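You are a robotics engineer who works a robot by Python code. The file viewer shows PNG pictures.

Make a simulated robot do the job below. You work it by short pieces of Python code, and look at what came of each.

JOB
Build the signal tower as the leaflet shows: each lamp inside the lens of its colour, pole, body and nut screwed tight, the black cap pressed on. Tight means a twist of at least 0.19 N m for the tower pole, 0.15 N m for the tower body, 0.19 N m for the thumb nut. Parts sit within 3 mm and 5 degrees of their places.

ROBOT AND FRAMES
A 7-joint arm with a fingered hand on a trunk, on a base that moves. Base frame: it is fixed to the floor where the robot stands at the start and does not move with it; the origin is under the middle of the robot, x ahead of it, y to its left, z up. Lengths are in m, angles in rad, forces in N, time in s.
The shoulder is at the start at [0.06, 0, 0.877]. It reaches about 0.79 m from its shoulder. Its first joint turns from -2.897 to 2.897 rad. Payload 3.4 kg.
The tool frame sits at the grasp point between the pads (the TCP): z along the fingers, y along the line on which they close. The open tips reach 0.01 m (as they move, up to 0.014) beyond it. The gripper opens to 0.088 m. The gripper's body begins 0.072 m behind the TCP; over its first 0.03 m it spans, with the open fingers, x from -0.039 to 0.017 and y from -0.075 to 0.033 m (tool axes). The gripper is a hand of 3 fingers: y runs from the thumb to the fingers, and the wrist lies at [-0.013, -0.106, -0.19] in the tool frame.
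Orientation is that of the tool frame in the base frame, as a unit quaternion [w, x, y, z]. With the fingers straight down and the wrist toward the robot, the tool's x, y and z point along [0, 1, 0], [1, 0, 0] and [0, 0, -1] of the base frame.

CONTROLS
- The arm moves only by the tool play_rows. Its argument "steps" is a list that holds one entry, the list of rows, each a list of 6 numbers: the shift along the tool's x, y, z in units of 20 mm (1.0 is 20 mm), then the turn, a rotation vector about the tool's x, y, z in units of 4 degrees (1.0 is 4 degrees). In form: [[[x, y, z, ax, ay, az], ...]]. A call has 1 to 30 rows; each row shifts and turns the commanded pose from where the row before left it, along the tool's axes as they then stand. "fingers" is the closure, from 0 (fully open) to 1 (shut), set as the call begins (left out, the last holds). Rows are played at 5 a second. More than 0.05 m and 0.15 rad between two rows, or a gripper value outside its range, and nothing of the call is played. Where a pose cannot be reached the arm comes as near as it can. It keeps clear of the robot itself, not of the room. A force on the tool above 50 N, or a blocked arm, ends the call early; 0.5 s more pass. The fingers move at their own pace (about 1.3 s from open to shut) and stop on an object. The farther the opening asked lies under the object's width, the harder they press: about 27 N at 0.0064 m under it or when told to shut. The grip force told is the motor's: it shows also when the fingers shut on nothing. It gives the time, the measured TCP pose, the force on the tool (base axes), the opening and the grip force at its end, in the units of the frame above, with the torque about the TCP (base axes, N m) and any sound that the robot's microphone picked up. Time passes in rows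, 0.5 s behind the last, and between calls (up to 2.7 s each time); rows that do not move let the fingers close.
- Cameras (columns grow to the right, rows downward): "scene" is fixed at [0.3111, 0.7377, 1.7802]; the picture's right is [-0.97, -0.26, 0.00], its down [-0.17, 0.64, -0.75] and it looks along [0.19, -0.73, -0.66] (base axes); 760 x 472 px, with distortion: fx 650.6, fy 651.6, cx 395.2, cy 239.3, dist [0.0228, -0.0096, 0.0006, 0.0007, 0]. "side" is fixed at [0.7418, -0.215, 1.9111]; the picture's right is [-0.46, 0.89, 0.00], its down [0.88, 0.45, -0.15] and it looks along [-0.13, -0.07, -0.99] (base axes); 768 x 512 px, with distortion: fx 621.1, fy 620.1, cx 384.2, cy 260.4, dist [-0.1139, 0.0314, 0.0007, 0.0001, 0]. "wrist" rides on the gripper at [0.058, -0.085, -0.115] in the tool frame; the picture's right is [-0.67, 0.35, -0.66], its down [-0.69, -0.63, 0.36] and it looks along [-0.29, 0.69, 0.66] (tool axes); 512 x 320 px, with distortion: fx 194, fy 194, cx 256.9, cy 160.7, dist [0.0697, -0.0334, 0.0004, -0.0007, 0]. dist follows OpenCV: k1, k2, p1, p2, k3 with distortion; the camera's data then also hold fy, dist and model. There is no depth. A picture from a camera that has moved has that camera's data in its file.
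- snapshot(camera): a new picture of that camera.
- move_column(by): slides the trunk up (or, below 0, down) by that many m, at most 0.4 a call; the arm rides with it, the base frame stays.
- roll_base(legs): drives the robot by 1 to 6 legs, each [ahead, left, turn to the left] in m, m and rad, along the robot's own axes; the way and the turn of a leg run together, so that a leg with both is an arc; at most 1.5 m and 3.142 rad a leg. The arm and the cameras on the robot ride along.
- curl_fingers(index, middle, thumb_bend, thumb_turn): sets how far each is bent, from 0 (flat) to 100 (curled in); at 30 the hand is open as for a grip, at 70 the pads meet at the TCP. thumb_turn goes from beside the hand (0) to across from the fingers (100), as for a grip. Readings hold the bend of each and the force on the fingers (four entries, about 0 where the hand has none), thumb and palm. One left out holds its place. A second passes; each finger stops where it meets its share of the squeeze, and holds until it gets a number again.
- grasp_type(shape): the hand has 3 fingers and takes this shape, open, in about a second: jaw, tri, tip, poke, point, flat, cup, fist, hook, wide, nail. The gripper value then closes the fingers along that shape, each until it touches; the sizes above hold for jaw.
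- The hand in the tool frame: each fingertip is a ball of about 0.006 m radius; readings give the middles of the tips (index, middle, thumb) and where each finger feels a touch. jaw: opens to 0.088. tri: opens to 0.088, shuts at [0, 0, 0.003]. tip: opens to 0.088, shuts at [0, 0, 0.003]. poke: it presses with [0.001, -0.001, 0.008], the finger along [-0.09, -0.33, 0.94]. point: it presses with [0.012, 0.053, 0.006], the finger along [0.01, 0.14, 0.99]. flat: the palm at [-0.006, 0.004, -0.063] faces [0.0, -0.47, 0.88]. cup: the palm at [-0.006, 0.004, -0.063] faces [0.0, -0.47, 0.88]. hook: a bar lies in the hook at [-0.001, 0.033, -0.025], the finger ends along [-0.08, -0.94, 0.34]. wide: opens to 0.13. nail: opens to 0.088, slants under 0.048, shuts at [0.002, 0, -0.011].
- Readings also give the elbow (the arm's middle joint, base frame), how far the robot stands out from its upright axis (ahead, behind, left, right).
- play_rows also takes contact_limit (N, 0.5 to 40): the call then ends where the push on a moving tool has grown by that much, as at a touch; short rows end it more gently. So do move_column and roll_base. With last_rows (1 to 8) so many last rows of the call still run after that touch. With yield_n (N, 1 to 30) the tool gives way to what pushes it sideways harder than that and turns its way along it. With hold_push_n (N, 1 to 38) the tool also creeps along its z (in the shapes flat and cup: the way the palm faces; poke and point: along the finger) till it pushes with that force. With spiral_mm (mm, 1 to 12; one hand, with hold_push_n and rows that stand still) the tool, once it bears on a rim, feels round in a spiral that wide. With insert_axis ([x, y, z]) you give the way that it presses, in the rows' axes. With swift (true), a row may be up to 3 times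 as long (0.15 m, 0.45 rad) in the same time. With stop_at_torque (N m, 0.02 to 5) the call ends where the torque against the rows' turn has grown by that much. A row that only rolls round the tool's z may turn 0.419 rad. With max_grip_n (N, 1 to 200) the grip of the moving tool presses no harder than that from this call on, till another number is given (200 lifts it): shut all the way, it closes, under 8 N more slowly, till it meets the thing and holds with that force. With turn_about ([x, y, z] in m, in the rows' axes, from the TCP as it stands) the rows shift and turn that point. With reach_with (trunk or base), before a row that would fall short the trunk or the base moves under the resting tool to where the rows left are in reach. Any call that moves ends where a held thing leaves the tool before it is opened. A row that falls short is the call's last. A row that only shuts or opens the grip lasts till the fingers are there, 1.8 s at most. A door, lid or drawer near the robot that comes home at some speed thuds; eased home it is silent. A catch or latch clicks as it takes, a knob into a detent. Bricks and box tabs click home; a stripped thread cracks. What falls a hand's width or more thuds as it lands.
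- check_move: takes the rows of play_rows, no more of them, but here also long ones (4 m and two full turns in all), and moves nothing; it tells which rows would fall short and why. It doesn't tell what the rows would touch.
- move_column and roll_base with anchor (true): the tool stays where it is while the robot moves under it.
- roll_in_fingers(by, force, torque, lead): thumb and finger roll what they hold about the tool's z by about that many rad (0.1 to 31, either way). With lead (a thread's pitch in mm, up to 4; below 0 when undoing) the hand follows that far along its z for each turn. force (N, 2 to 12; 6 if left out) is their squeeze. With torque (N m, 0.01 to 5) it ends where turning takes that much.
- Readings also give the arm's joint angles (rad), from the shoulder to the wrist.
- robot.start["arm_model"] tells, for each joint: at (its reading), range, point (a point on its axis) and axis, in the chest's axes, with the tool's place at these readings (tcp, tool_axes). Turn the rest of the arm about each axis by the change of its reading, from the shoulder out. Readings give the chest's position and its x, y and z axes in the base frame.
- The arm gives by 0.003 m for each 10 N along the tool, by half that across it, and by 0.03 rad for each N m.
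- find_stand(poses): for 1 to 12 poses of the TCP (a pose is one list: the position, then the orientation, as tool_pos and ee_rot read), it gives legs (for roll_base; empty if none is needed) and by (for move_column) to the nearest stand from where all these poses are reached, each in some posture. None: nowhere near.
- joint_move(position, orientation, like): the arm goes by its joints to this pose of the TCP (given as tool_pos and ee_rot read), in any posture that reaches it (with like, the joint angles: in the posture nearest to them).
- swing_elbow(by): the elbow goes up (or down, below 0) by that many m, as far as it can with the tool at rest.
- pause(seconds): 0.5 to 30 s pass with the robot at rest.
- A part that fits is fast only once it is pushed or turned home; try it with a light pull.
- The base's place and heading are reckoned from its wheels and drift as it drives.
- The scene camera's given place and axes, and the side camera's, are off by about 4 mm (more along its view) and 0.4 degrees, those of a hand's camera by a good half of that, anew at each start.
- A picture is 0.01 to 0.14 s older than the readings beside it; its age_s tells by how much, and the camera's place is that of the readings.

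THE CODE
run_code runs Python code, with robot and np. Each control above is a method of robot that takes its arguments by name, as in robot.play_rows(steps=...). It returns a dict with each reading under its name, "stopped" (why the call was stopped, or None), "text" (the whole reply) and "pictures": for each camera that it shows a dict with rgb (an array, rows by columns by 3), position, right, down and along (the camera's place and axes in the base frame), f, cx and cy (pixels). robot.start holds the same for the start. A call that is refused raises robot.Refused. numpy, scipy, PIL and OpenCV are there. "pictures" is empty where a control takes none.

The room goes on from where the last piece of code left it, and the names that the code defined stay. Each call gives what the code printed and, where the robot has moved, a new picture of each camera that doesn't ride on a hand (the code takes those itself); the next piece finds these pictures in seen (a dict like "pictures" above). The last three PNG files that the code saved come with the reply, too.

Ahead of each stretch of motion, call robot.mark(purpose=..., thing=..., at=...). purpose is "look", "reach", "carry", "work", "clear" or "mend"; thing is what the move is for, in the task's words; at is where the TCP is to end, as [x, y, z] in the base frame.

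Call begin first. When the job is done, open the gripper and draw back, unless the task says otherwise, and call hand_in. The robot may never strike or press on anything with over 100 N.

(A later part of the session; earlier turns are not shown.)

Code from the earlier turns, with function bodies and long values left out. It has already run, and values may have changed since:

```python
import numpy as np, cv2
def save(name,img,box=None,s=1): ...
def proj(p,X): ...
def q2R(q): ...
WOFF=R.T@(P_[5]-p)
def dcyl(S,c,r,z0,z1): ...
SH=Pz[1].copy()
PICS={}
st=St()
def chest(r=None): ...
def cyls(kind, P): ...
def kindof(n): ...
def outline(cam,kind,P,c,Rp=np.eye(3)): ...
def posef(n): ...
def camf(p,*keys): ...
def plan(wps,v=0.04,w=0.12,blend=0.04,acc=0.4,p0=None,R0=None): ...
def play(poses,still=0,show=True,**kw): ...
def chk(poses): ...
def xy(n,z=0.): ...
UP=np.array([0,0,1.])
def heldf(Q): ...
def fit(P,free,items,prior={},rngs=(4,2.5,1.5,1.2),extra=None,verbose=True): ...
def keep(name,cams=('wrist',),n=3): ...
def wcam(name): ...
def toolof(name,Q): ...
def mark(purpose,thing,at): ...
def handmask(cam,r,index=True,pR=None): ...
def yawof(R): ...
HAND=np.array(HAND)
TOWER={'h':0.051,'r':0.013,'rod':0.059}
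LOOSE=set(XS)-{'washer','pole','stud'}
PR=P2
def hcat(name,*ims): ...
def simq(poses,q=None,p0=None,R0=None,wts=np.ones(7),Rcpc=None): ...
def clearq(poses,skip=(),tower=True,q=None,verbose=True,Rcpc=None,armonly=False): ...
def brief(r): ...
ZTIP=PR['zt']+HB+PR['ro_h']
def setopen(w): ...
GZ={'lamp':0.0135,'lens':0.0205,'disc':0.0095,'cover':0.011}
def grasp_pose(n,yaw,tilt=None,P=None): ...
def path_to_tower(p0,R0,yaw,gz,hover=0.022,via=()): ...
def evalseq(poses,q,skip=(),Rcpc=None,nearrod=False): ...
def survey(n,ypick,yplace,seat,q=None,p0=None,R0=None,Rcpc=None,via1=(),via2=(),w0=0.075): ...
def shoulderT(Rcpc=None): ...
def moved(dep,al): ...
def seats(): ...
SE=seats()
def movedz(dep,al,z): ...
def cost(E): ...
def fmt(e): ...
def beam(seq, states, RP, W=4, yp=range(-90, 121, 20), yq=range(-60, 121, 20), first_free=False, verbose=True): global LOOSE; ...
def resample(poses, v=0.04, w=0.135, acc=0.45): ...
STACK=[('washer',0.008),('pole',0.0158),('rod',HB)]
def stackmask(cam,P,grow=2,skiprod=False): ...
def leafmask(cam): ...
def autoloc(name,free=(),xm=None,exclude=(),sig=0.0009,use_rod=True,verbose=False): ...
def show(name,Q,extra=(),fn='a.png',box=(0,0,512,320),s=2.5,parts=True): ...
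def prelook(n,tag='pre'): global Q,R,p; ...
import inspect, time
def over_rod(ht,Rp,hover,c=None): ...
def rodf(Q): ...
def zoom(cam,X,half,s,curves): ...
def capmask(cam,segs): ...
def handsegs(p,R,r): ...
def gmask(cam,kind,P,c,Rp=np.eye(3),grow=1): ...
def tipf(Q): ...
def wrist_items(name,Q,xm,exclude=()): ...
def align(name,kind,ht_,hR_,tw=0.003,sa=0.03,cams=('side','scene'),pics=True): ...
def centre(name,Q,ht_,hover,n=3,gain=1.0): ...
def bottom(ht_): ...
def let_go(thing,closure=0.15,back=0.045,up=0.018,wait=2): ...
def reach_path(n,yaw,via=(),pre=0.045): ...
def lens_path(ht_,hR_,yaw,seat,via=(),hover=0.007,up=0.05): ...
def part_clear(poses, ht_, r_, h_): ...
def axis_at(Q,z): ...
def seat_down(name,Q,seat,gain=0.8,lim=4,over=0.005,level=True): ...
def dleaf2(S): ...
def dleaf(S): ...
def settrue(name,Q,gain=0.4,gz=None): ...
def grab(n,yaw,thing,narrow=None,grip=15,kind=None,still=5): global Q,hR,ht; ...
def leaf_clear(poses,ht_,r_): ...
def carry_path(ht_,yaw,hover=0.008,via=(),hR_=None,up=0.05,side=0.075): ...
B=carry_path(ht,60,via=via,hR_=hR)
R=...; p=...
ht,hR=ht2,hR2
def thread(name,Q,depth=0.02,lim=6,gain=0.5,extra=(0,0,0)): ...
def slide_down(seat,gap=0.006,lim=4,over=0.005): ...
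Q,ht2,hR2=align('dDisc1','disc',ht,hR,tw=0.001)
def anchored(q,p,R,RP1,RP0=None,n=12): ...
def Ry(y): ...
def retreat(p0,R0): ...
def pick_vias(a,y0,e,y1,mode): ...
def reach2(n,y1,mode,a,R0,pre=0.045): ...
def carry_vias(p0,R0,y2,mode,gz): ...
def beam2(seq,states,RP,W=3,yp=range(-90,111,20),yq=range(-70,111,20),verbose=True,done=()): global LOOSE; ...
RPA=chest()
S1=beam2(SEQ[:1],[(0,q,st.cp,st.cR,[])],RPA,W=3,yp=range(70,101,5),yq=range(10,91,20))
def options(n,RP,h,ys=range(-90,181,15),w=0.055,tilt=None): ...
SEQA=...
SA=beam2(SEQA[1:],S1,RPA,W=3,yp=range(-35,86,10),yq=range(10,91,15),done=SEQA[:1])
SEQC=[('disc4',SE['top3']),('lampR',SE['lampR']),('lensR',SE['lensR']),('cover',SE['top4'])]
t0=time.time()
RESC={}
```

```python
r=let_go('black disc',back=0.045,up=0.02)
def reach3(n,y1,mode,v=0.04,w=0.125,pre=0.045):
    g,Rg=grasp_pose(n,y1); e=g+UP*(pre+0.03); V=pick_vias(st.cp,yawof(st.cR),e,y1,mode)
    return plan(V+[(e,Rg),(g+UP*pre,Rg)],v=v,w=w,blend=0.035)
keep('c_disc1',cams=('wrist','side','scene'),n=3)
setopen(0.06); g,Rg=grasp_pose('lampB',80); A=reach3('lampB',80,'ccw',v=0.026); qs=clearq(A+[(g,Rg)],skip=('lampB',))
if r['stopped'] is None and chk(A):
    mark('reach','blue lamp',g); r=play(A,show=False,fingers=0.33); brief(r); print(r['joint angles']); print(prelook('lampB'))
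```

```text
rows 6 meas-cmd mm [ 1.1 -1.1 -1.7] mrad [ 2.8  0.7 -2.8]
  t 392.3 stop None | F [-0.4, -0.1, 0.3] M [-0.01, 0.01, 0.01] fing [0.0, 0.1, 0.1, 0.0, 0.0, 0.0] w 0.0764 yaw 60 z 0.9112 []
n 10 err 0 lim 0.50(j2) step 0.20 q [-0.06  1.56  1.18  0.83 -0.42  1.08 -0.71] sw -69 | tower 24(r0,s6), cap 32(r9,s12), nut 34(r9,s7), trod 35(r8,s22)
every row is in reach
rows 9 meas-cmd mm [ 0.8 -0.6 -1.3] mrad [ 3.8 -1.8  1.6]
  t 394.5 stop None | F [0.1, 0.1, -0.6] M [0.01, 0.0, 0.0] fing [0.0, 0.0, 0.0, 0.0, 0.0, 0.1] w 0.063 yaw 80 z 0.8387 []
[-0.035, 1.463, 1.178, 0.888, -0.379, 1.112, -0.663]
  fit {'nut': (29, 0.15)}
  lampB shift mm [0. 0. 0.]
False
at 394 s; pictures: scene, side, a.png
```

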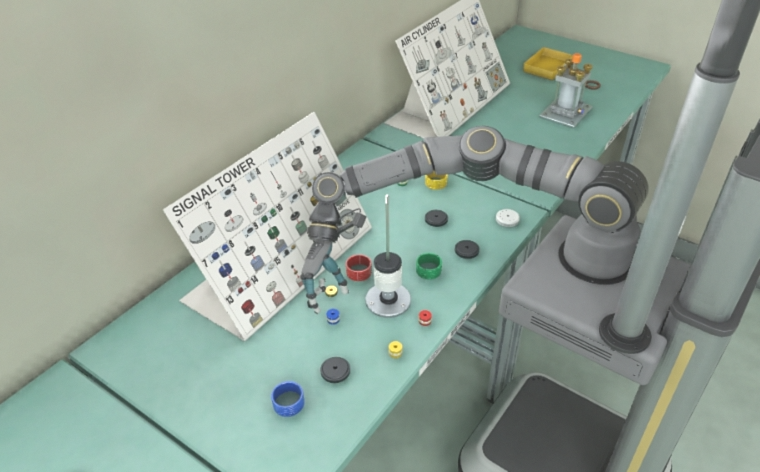

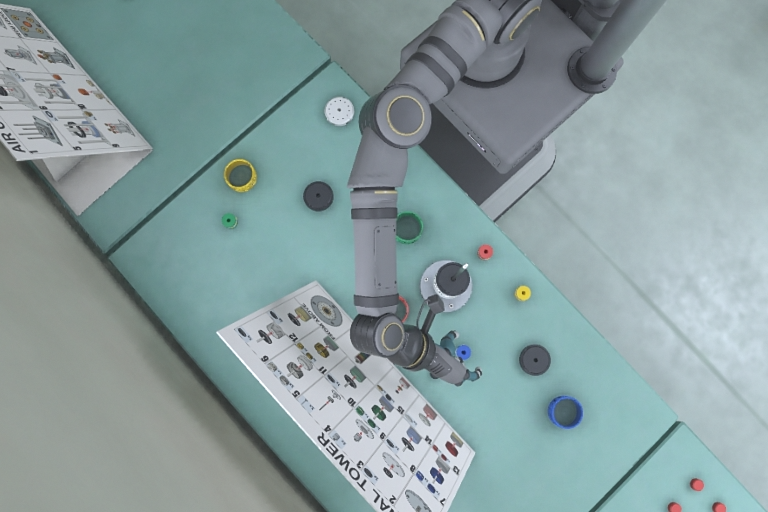

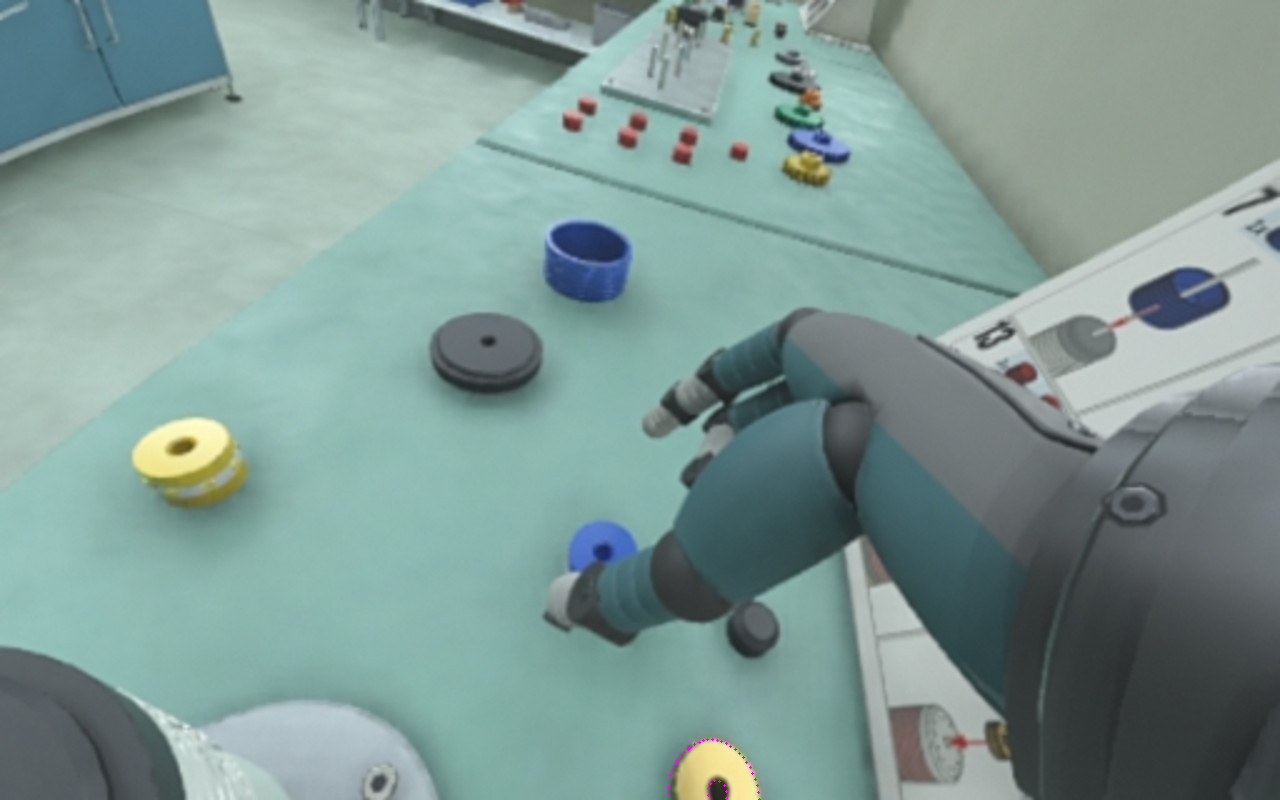

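```python
def solidmask(cam,kind,P,c,Rp=np.eye(3),grow=2):
    m=np.zeros((320,512),np.uint8); ph=np.linspace(0,2*np.pi,60)
    for ri,ro,z0,z1 in cyls(kind,P):
        zs=np.linspace(z0,z1,max(2,int((z1-z0)/0.01)+1))
        for za,zb in zip(zs,zs[1:]):
            X=np.vstack([np.c_[r_*np.cos(ph),r_*np.sin(ph),np.full(60,z)] for z in (za,zb) for r_ in (ro,ro*0.5)])@Rp.T+c
            D=X-cam['position']; d=D@cam['along']; X=X[(d>0.02)&(d/np.linalg.norm(D,axis=1)>0.47)]
            if len(X)>2: cv2.fillConvexPoly(m,cv2.convexHull(np.clip(proj(cam,X),-2000,2000).round().astype(np.int32)),1)
    return cv2.dilate(m,np.ones((2*grow+1,2*grow+1),np.uint8))>0
def prelook(n,tag='pre'):
    global Q,p,R
    name=tag+n; keep(name,n=2); Q=autoloc(name,free=[n],verbose=True); p,R=toolof(name,Q); mv=posef(n)(Q)[0]-xy(n)
    print('  %s shift mm'%n,np.round(mv*1e3,1)); good=n in autoloc.q and autoloc.q[n][0]>14 and autoloc.q[n][1]<0.45 and np.linalg.norm(mv)<0.003
    if good: PR[n+'_x'],PR[n+'_y']=(Q[n+'_x']+PR[n+'_x'])/2,(Q[n+'_y']+PR[n+'_y'])/2; settrue(name,Q)
    show(name,Q); return good
print(prelook('lampB'))
cam=wcam('prelampB')(Q); print(stackmask(cam,PR).mean(),leafmask(cam).mean(),handmask(cam,st.r).mean())
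```

```text
fit {'lensB': (160, 0.24), 'lampB': (39, 0.12), 'nut': (31, 0.41), 'lampY': (79, 0.25), 'disc4': (101, 0.13), 'cap': (44, 0.22), 'stud': (20, 0.3)}
  lampB shift mm [ 0.1 -0.4  0. ]
true-cmd [-0.6  0.3  0.1] [ 2.  -1.5  4. ]
True
0.0274658203125 0.22279052734375 0.210247802734375
at 394 s; pictures: a.png
```

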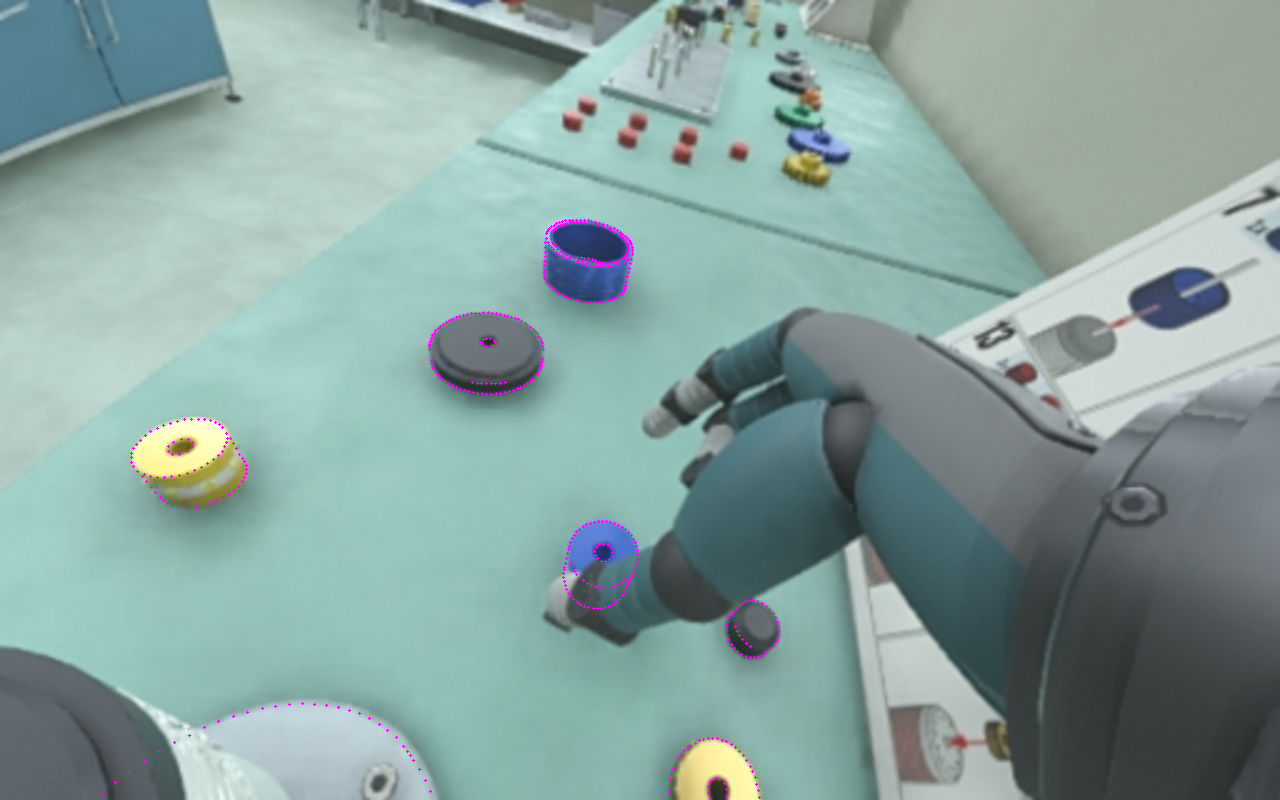

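```python
def topfit(name,kind,z,cams=('scene','side'),wrist=True,fn='b.png'):
    kk=PICS[name]; Q=autoloc(name) if wrist else dict(PR); c0=axis_at(PR,z); Q.update(h_x=c0[0],h_y=c0[1],h_z=c0[2],h_a=0.,h_b=0.); items=[]; L=[]
    p,R=toolof(name,Q) if wrist else (np.array(kk['r']['tool_pos']),q2R(kk['r']['ee_rot']))
    def rm(cam): return capmask(cam,[(c0+UP*0.012,tipf(Q),0.004,0.004)])
    if wrist: cw=wcam(name); items.append((cw,kind,heldf,handmask(cw(Q),kk['r'])|rm(cw(Q)))); L.append((cw(Q),75,4))
    for c_ in cams:
        cf=camf(kk[c_],c_); items.append((cf,kind,heldf,capmask(cf(Q),handsegs(p,R,kk['r']))|rm(cf(Q)))); L.append((cf(Q),37,8))
    Q=fit(Q,['h_x','h_y','h_z','h_a','h_b'],items,{'h_x':0.001,'h_y':0.001,'h_z':0.003,'h_a':0.05,'h_b':0.05},rngs=(2.2,1.5,1.2)); c,Rp=heldf(Q)
    print(kind,'off seat',np.round((c-c0)*1e3,1),'z %.1f'%((c[2]-PR['zt'])*1e3),'tilt',round(Q['h_a']*1e3),round(Q['h_b']*1e3),fit.sd)
    hcat(fn,*[zoom(cam,c,half,s,[outline(cam,kind,Q,c,Rp)]) for cam,half,s in L]); return Q
_=topfit('c_disc1','disc',0.1022)
print(grab('lampB',80,'blue lamp',narrow=0.5,still=4))
```

```text
n [95, 55, 66] med px [0.12, 0.21, 0.11]
disc off seat [-0.1  0.3  0.8] z 103.0 tilt -7 9 {'h_x': 0.1, 'h_y': 0.15, 'h_z': 0.21, 'h_a': 8.63, 'h_b': 11.96}
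rows 6 meas-cmd mm [2.4 0.2 0.3] mrad [ 4.4 -1.9  3.4]
  t 396.2 stop None | F [-0.8, 1.3, -0.6] M [-0.02, -0.02, -0.01] fing [0.0, 0.1, 0.1, 0.1, 0.1, 0.0] w 0.0416 yaw 80 z 0.7953 []
  grasp err mm [-1.1  0.2 -0.8] part moved [0.2 0.2 0. ] (98, 0.2)
true-cmd [1.3 0.  0.8] [ 1.9 -2.6  3.7]
rows 5 meas-cmd mm [3.1 0.1 0.7] mrad [ 3.2 -0.9  0.3]
  t 398.3 stop None | F [0.2, -0.4, 0.2] M [-0.01, -0.02, 0.04] fing [13.7, 0.0, 0.1, 0.1, 13.5, 0.0] w 0.0197 yaw 80 z 0.7955 []
  touch [[-0.0004, 0.0104, 0.0027], None, [-0.0005, -0.0134, 0.0023]]
n [58] med px [0.2]
held in tool mm [-6.  -1.4 12.8] tilt mrad 4 -7 {'h_x': 0.27, 'h_y': 0.49, 'h_z': 0.42, 'h_a': 21.87, 'h_b': 14.69}
true-cmd [0.8 0.  0.8] [ 1.3 -1.6  2. ]
True
at 398 s; pictures: scene, side, b.png, a.png
```

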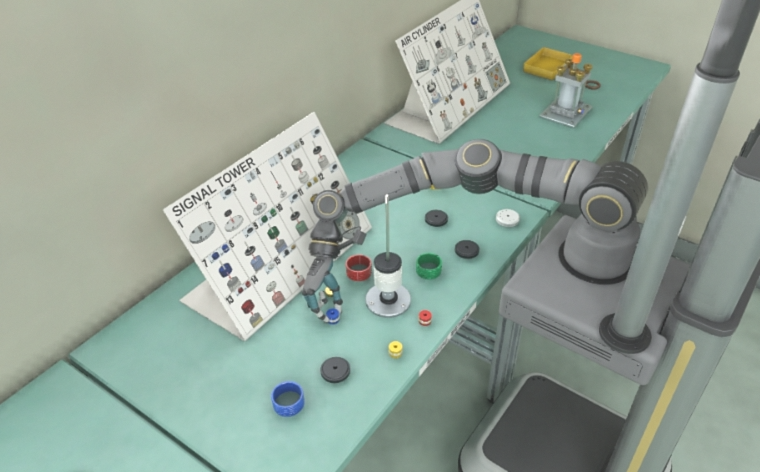

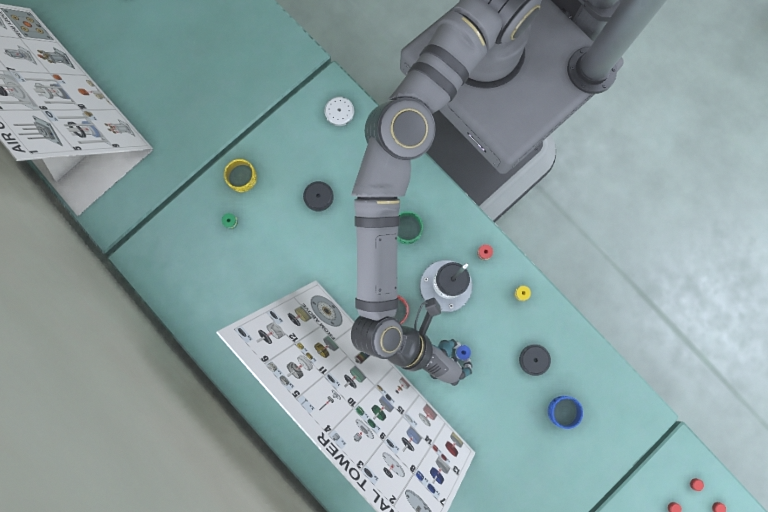

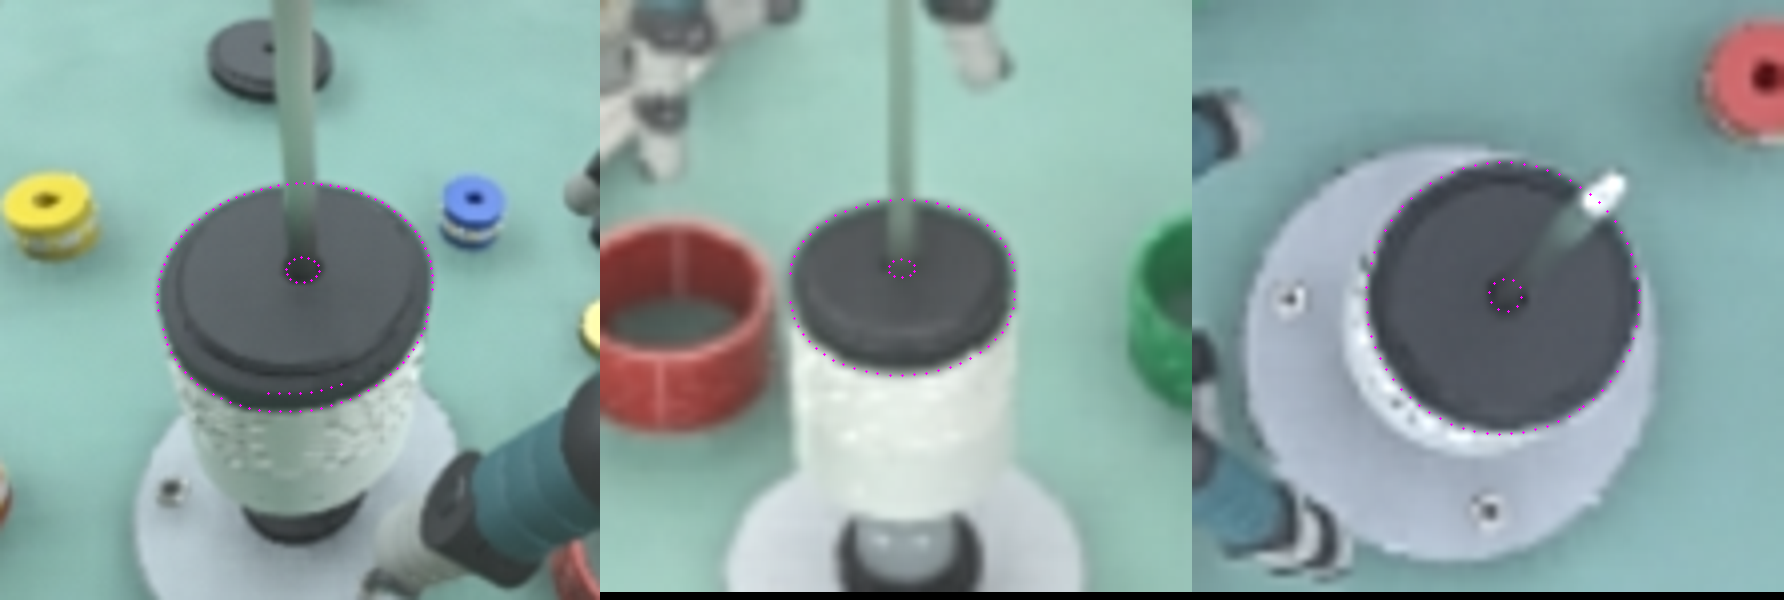

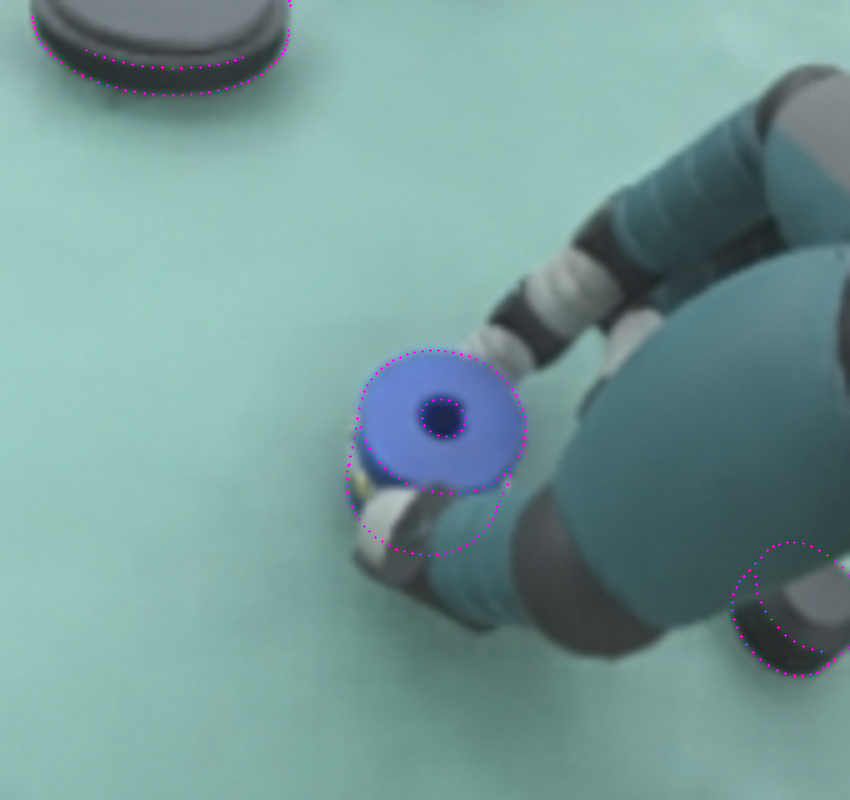

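```python
STACK[-1]=('disc',0.103); TOWER['h']=0.1154
SE['lampB']=0.1154; SE['lensB']=0.113; SE['top1']=0.1375
def to_tower(n,yaw,thing,seat,mode='dir',via=None,v=0.04,go=True,side=0.07):
    global Q,ht,hR,ht2,hR2,B
    kind=kindof(n); hR=toolof('g'+n,Q)[1].T; C=cyls(kind,PR); r_=max(c_[1] for c_ in C)
    via=carry_vias(st.cp,st.cR,yaw,mode,0) if via is None else via
    B=carry_path(ht,yaw,via=via,hR_=hR,side=side); setopen(2*r_); pc=part_clear(B,ht,r_,0.02); print(len(B),'part-rod',pc,'part-leaf',leaf_clear(B,ht,r_+0.003)); clearq(B,skip=(n,))
    if not go or pc<12 or not chk(B): return False
    mark('carry',thing,np.r_[B[-1][0][:2],PR['zt']+seat+GZ[kind]])
    r=play(B,show=False); brief(r); LOOSE.discard(n); print(r.get('touch'),r['joint angles'])
    if r['stopped']: return False
    keep('o'+n,cams=('wrist','side','scene'),n=3); Q,ht2,hR2=align('o'+n,kind,ht,hR,tw=0.001,sa=0.02)
    p,R=toolof('o'+n,Q); print('true-cmd',np.round((p-st.cp)*1e3,1)); return True
print(to_tower('lampB',65,'blue lamp',SE['lampB'],'late'))
```

```text
12 part-rod 26.2 part-leaf 91.8
n 12 err 0 lim 0.54(j2) step 0.21 q [ 0.71  0.82  1.56  1.58 -0.11  1.07 -0.28] sw -54 | trod 17(r11,s6), tower 39(r0,s22), cap 41(r0,s12), leaf 45(r0,s21)
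every row is in reach
rows 12 meas-cmd mm [-0.3  1.6  2.8] mrad [ 5.1  5.8 -2.9]
  t 401.2 stop None | F [0.1, -0.7, 1.0] M [-0.01, -0.04, -0.03] fing [13.6, 0.1, 0.1, 0.0, 13.6, 0.0] w 0.0197 yaw 65 z 1.0832 []
[[0.0005, 0.0107, 0.0032], None, [0.0006, -0.0134, 0.0025]] [0.702, 0.85, 1.592, 1.574, -0.155, 1.086, -0.237]
n [58] med px [0.19]
held in tool mm [-6.2 -1.3 13. ] tilt mrad 6 0 {'h_x': 0.31, 'h_y': 0.47, 'h_z': 0.6, 'h_a': 16.41, 'h_b': 12.8}
n [33, 101, 34, 36, 54, 0, 66, 0, 41, 11, 58, 28, 38, 36] med px [0.27, 0.28, 0.27, 0.2, 0.11, None, 0.2, None, 0.19, 0.16, 0.23, 0.29, 0.28, 0.08]
held-tip mm [-0.9  1.5 11. ] tilt 4 0 tower -1.9 -0.1 in tool [-6.1 -1.4 12.7] sd {'h_x': 0.33, 'h_y': 0.39, 'h_a': 14.89, 'h_b': 12.19, 'tw_a': 0.97, 'tw_b': 0.92}
true-cmd [-1.   1.5  2.9]
True
at 401 s; pictures: scene, side, a.png
```

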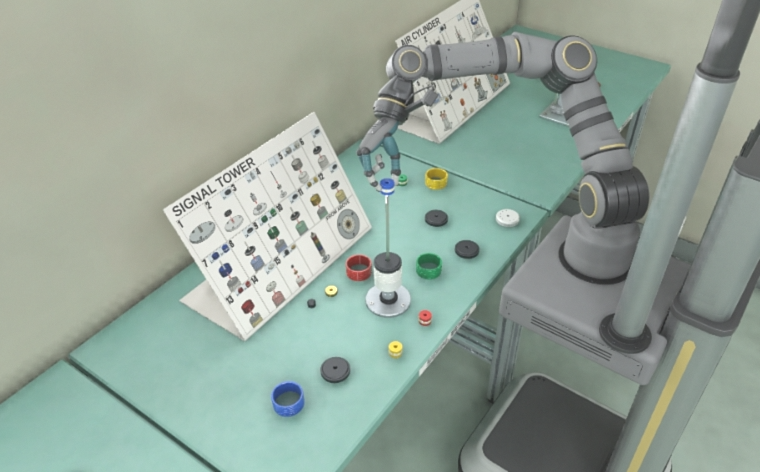

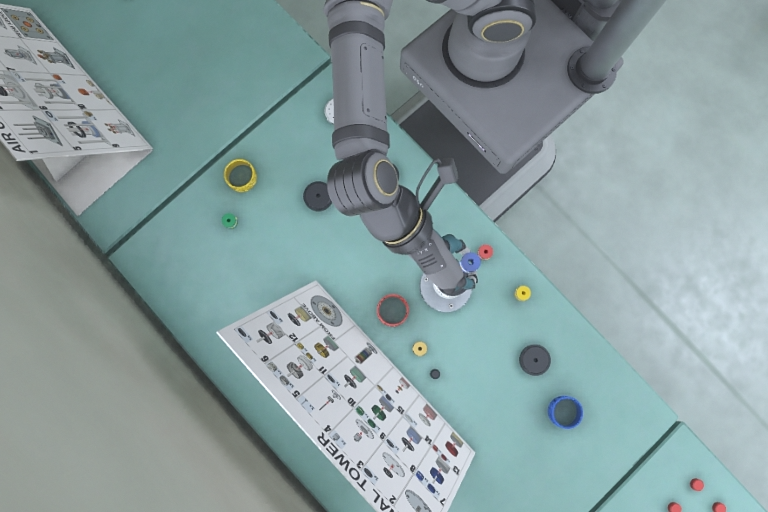

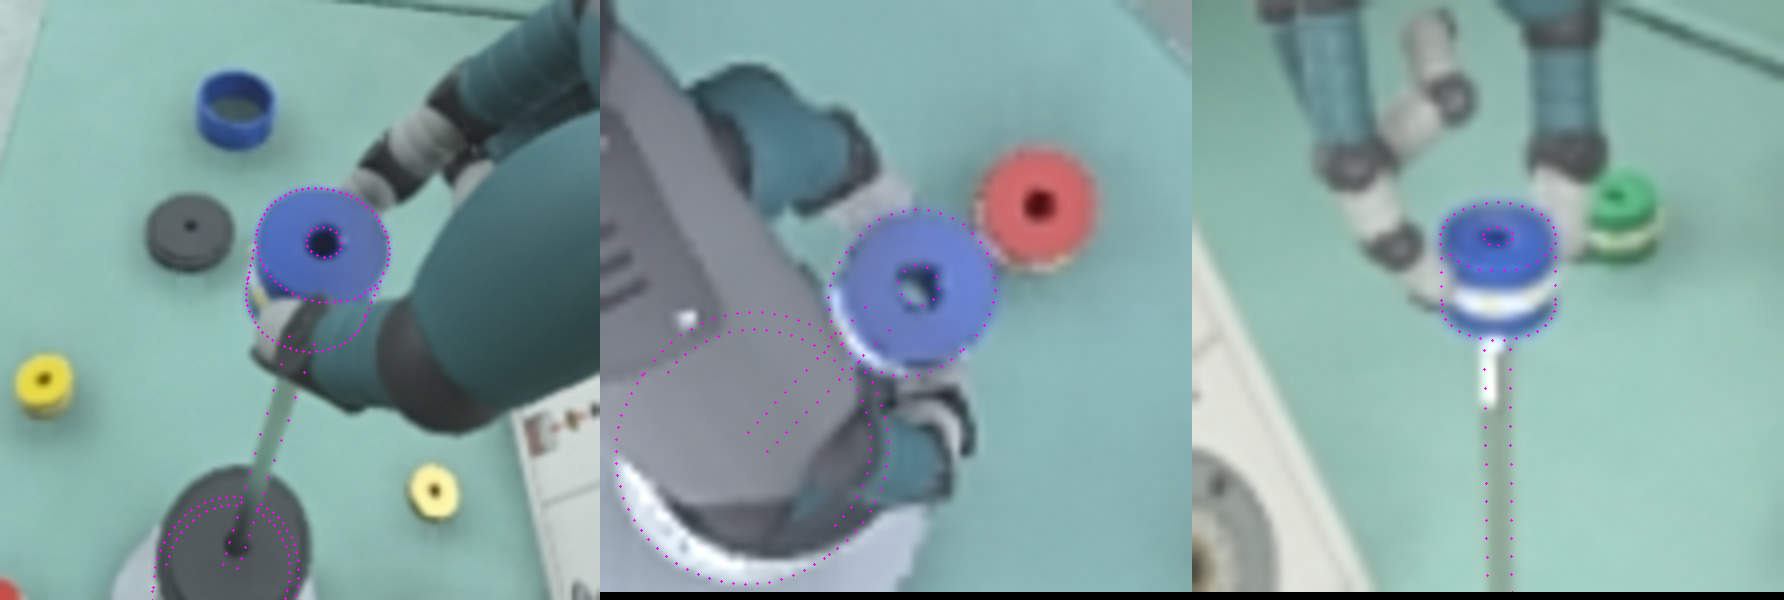

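```python
ht,hR=ht2,hR2
r=thread('olampB',Q,depth=0.02,gain=0.45)
if r['stopped'] is None:
    r=slide_down(SE['lampB'])
keep('dlampB',cams=('wrist','side','scene'),n=2); save('a.png',PICS['dlampB']['wrist']['rgb'],box=(130,90,350,290),s=4)
```

```text
true-cmd [-1.   1.5  2.9] [ 1.8  5.7 -5.3]
  shift [ 0.4 -0.7  0. ]
rows 11 meas-cmd mm [ 1.  -0.  -0.9] mrad [ 2.2  4.7 -2.3]
  t 403.9 stop None | F [-0.1, -0.9, -0.3] M [0.02, 0.0, -0.01] fing [13.8, 0.0, 0.0, 0.1, 13.8, 0.0] w 0.02 yaw 65 z 1.0457 []
  bottom-tip -25.8 [[0.0002, 0.0112, 0.003], None, [0.0003, -0.0138, 0.0027]]
rows 8 meas-cmd mm [ 1.4 -0.   0.4] mrad [ 3.   6.5 -2.1]
  t 405.9 stop None | F [-1.7, -1.0, 0.5] M [0.0, 0.02, 0.01] fing [13.1, 0.0, 0.0, 0.0, 15.1, 0.0] w 0.0199 yaw 65 z 0.9173 []
rows 8 meas-cmd mm [-0.2  0.1  6.1] mrad [ 4.5  3.8 -1.1]
  t 407.9 stop stopped in row 7: the force on the tool changed by as much as was asked; the commanded pose now lies on the row's line, as far along as the tool got | F [-0.3, -0.9, 1.5] M [0.01, -0.03, 0.02] fing [13.5, 0.0, 0.1, 0.1, 13.8, 0.1] w 0.0188 yaw 65 z 0.912 []
  bottom 116.5 seat 115.4 [[0.0, 0.0123, 0.0029], None, [-0.0001, -0.0134, 0.0031]]
at 408 s; pictures: scene, side, a.png
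```

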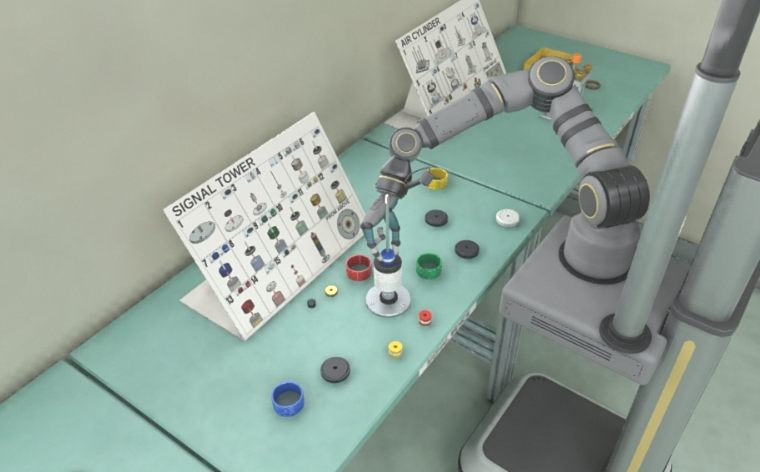

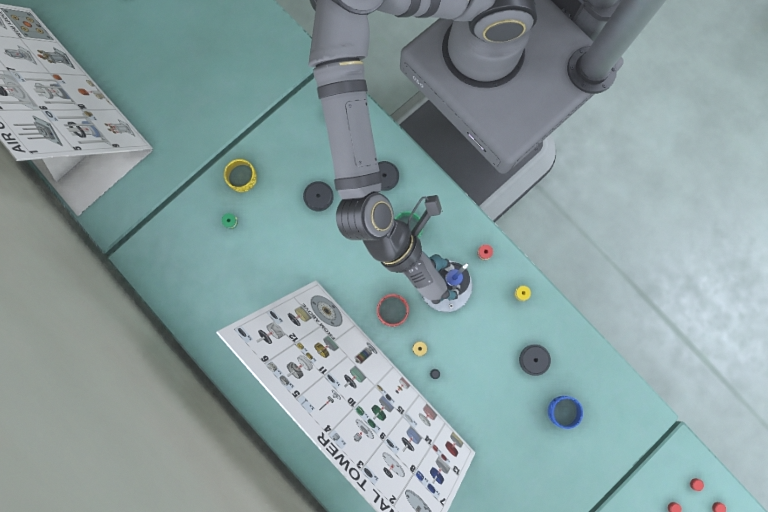

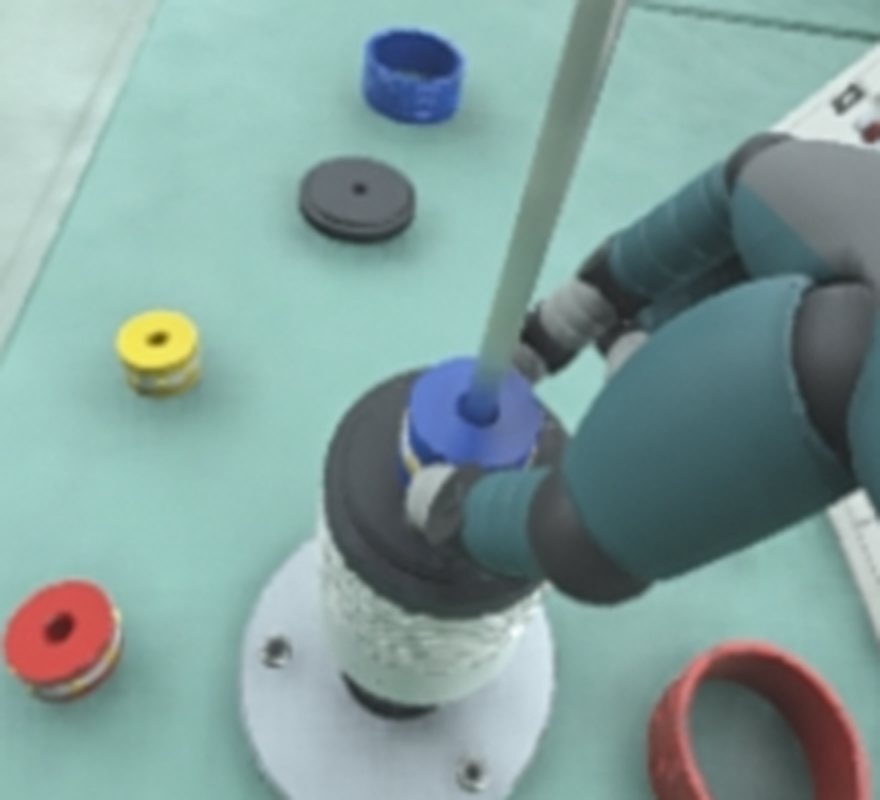

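```python
STACK.append(('lamp',0.116)); TOWER['h']=0.1353
def replan(seq,**kw):
    kw.setdefault('yp',range(-35,86,10)); kw.setdefault('yq',range(10,91,15)); kw.setdefault('W',3)
    return beam2(seq,[(0,np.array(st.r['joint angles']),st.cp,st.cR,[])],chest(),**kw)
S=replan([('lensB',SE['lensB']),('disc3',SE['top1'])],yp=range(-15,66,10))
a=retreat(st.cp,st.cR); qa=simq([(a,st.cR)])[-1]; setopen(0.078)
for y in (5,15,25,35,45):
    A=reach2('lensB',y,'top',a,st.cR); g,Rg=grasp_pose('lensB',y); print(y,end=' '); qs=clearq(A[1:]+[(g,Rg)],skip=('lensB',),q=qa)
```

```text
cost 23.7
    lensB pick 25 top n20 lim 0.77 st 0.21 38:tower [-0.9  1.1  0.2  1.2 -0.8  0.1  1.4]
    lensB place 70 late n15 lim 0.74 st 0.20 43:tower n7 lim 0.81 st 0.07 48:tower [ 0.6  1.2  1.4  1.7 -0.5  0.9 -0.3]
    disc3 pick 65 cw n9 lim 0.48 st 0.15 26:lensG [ 1.4  1.4  1.2  2.  -0.6  1.  -0.8]
    disc3 place 70 dir n13 lim 0.48 st 0.16 33:lensG n6 lim 0.83 st 0.07 48:tower [ 0.6  1.2  1.4  1.7 -0.4  0.9 -0.4]
5 n 20 err 0 lim 0.68(j7) step 0.25 q [-1.1   1.09 -0.    1.17 -1.26  0.3   2.32] sw 0 | trod 37(r4,s6), disc4 52(r19,s9), tower 63(r0,s6), lampY 111(r19,s18)
15 n 20 err 0 lim 0.85(j4) step 0.22 q [-1.08  1.08 -0.05  1.18 -1.01  0.11  1.96] sw 2 | trod 37(r4,s6), disc4 48(r19,s9), tower 63(r0,s6), lampY 110(r19,s21)
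25 n 20 err 0 lim 0.77(j4) step 0.21 q [-0.86  1.11  0.22  1.15 -0.79  0.09  1.38] sw -11 | trod 38(r4,s6), disc4 43(r19,s7), tower 63(r0,s6), lampY 110(r19,s21)
35 n 20 err 0 lim 0.62(j4) step 0.21 q [-0.64  1.23  0.58  1.07 -0.67  0.19  0.82] sw -31 | trod 20(r19,s35), disc4 37(r19,s7), tower 60(r19,s38), lampY 116(r19,s21)
45 n 21 err 0 lim 0.21(j4) step 0.40 q [-0.53  1.38  0.85  0.92 -0.59  0.35  0.36] sw -48 | trod -5(r20,s35), disc4 33(r20,s7), tower 41(r20,s37), leaf 120(r20,s14)
at 408 s; pictures: none, as the robot has not moved
```

```python
r=let_go('blue lamp',back=0.045,up=0.02)
def go_pick(n,yaw,mode,thing,closure=None,v=0.04,w=0.125,via=None,need=0.015):
    g,Rg=grasp_pose(n,yaw); A=reach3(n,yaw,mode,v=v,w=w) if via is None else reach_path(n,yaw,via=via); setopen(0.078)
    e=evalseq(A[1:]+[(g,Rg)],simq(A[:1])[-1],(n,)); print(fmt(e),'q pre',np.round(simq(A)[-1],2))
    if e['d'][0]<need or e['err']>0.002 or not chk(A): print('NOT GOING'); return False
    mark('reach',thing,g); r=play(A,show=False,**({} if closure is None else dict(fingers=closure))); brief(r); print(r['joint angles'])
    return r['stopped'] is None and prelook(n)
if r['stopped'] is None: print(go_pick('lensB',23,'top','blue lens'))
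```

```text
rows 6 meas-cmd mm [ 0.4 -1.  -0.6] mrad [ 3.   6.5 -2.1]
  t 410.8 stop None | F [-0.6, -0.3, 0.2] M [-0.03, 0.0, 0.02] fing [0.1, 0.0, 0.0, 0.0, 0.0, 0.0] w 0.0735 yaw 65 z 0.9314 []
n20 lim 0.80 st 0.21 38:tower q pre [-0.84  1.    0.26  1.2  -0.81  0.17  1.42]
every row is in reach
rows 20 meas-cmd mm [-0.1 -2.3 -1.3] mrad [-0.9  0.5  1.2]
  t 415.2 stop None | F [0.7, 0.3, -0.2] M [0.01, 0.01, 0.0] fing [0.1, 0.0, 0.0, 0.1, 0.0, 0.0] w 0.0735 yaw 23 z 0.8457 []
[-0.836, 1.004, 0.265, 1.21, -0.805, 0.164, 1.408]
  fit {'lensB': (143, 0.21), 'disc4': (18, 0.08)}
  lensB shift mm [0.  0.5 0. ]
true-cmd [ 0.1 -1.8 -1.6] [-1.9  1.   0.8]
True
at 415 s; pictures: scene, side, a.png
```

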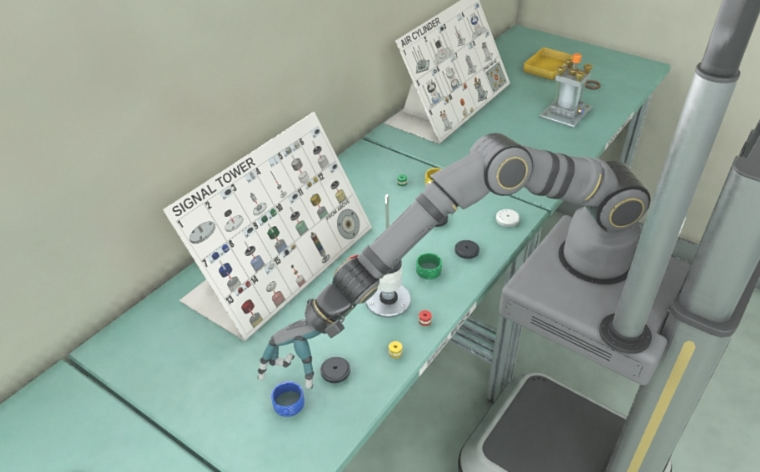

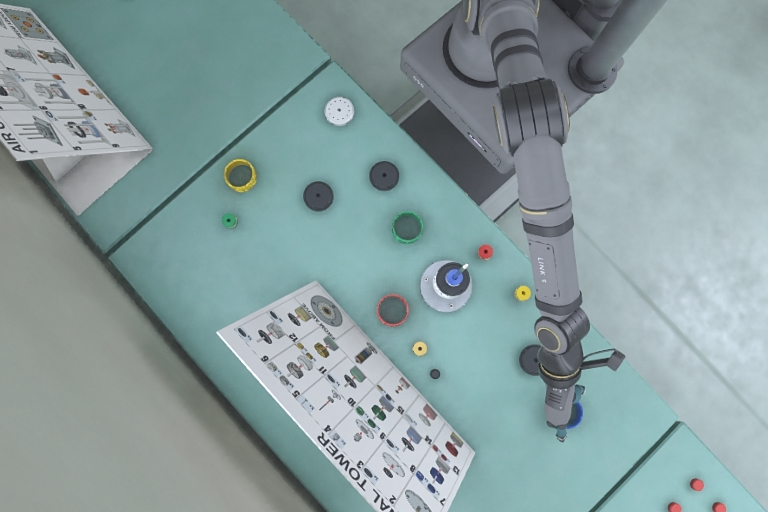

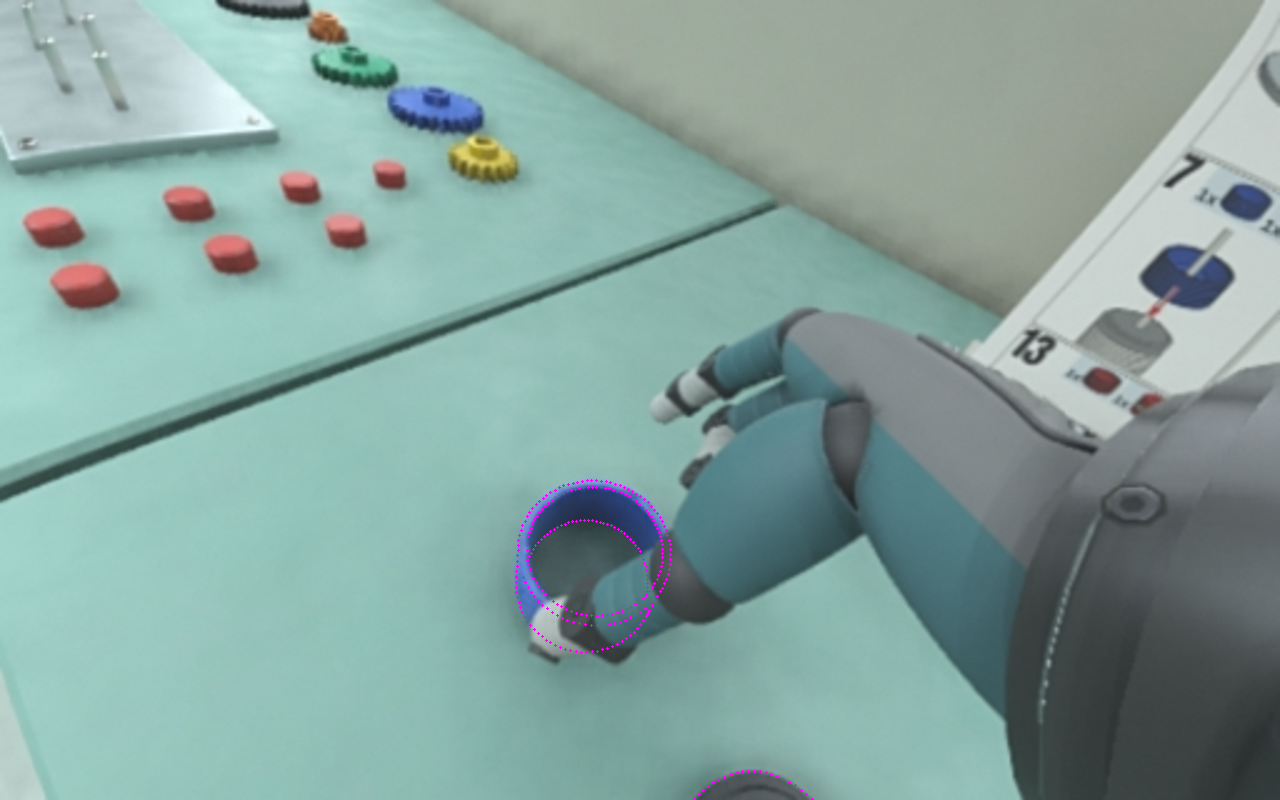

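```python
print(grab('lensB',23,'blue lens',still=5))
hR=toolof('glensB',Q)[1].T
for y,mode in ((55,'dir'),(55,'late'),(65,'late')):
    B=lens_path(ht,hR,y,SE['lensB'],via=carry_vias(st.cp,st.cR,y,mode,0),hover=0.0065); setopen(0.056); print(y,mode,len(B),part_clear(B,ht,0.028,0.027),end=' '); qs=clearq(B[:-7],skip=('lensB',)); qs=clearq(B[-7:],skip=('lensB',),q=qs[-1],armonly=True)
```

```text
rows 6 meas-cmd mm [ 1.8 -0.1  0.2] mrad [-2.3  1.8  1.6]
  t 416.7 stop None | F [-0.1, 0.0, 0.7] M [-0.01, 0.03, -0.03] fing [0.0, 0.1, 0.0, 0.0, 0.1, 0.0] w 0.0735 yaw 23 z 0.8022 []
  grasp err mm [-1.1  0.7  0.2] part moved [0.  0.4 0. ] (168, 0.28)
true-cmd [ 1.1 -0.4 -0.2] [-1.8  2.1  0.9]
rows 6 meas-cmd mm [ 1.4 -0.3  0.3] mrad [-1.7  1.1  1.3]
  t 419.0 stop None | F [0.6, -0.2, -0.4] M [0.01, 0.0, -0.01] fing [14.2, 0.0, 0.0, 0.0, 14.2, 0.0] w 0.0495 yaw 23 z 0.8023 []
  touch [[0.0006, 0.0273, 0.0032], None, [-0.0002, -0.0281, 0.0036]]
n [138] med px [0.26]
held in tool mm [-9.1 -0.3 18.2] tilt mrad -19 -3 {'h_x': 0.3, 'h_y': 0.2, 'h_z': 0.38, 'h_a': 8.79, 'h_b': 6.13}
true-cmd [ 0.7 -0.6 -0.3] [-1.8  1.2  0.4]
True
55 dir 20 27.7 n 13 err 0 lim 0.82(j3) step 0.19 q [ 0.65  0.9   1.74  1.57 -0.43  1.02  0.14] sw -63 | trod 28(r5,s21), disc4 55(r0,s7), tower 96(r0,s39), lampY 123(r0,s19)
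n 7 err 0 lim 0.62(j4) step 0.13 q [ 0.77  1.15  1.45  1.94 -0.62  0.64 -0.03] sw -65 | trod 24(r5,s14), tower 49(r6,s14), lensG 124(r6,s6), lensR 126(r6,s0)
55 late 21 26.3 n 14 err 0 lim 0.89(j3) step 0.18 q [ 0.68  0.81  1.68  1.58 -0.27  0.99  0.05] sw -56 | trod 49(r13,s6), disc4 55(r0,s7), tower 96(r0,s39), lampY 123(r0,s19)
n 7 err 0 lim 0.62(j4) step 0.13 q [ 0.75  1.06  1.4   1.94 -0.45  0.6  -0.15] sw -59 | trod 24(r5,s14), tower 49(r6,s14), lensG 124(r6,s6), lensR 126(r6,s0)
65 late 21 26.2 n 14 err 0 lim 0.86(j6) step 0.20 q [ 0.55  0.9   1.65  1.44 -0.3   1.15 -0.08] sw -63 | trod 47(r13,s6), disc4 55(r0,s7), tower 96(r0,s39), lampY 123(r0,s19)
n 7 err 0 lim 0.75(j4) step 0.13 q [ 0.68  1.16  1.41  1.82 -0.47  0.79 -0.28] sw -65 | trod 24(r4,s14), tower 49(r6,s14), lensG 123(r6,s6), lensR 129(r6,s0)
at 419 s; pictures: scene, side, a.png
```

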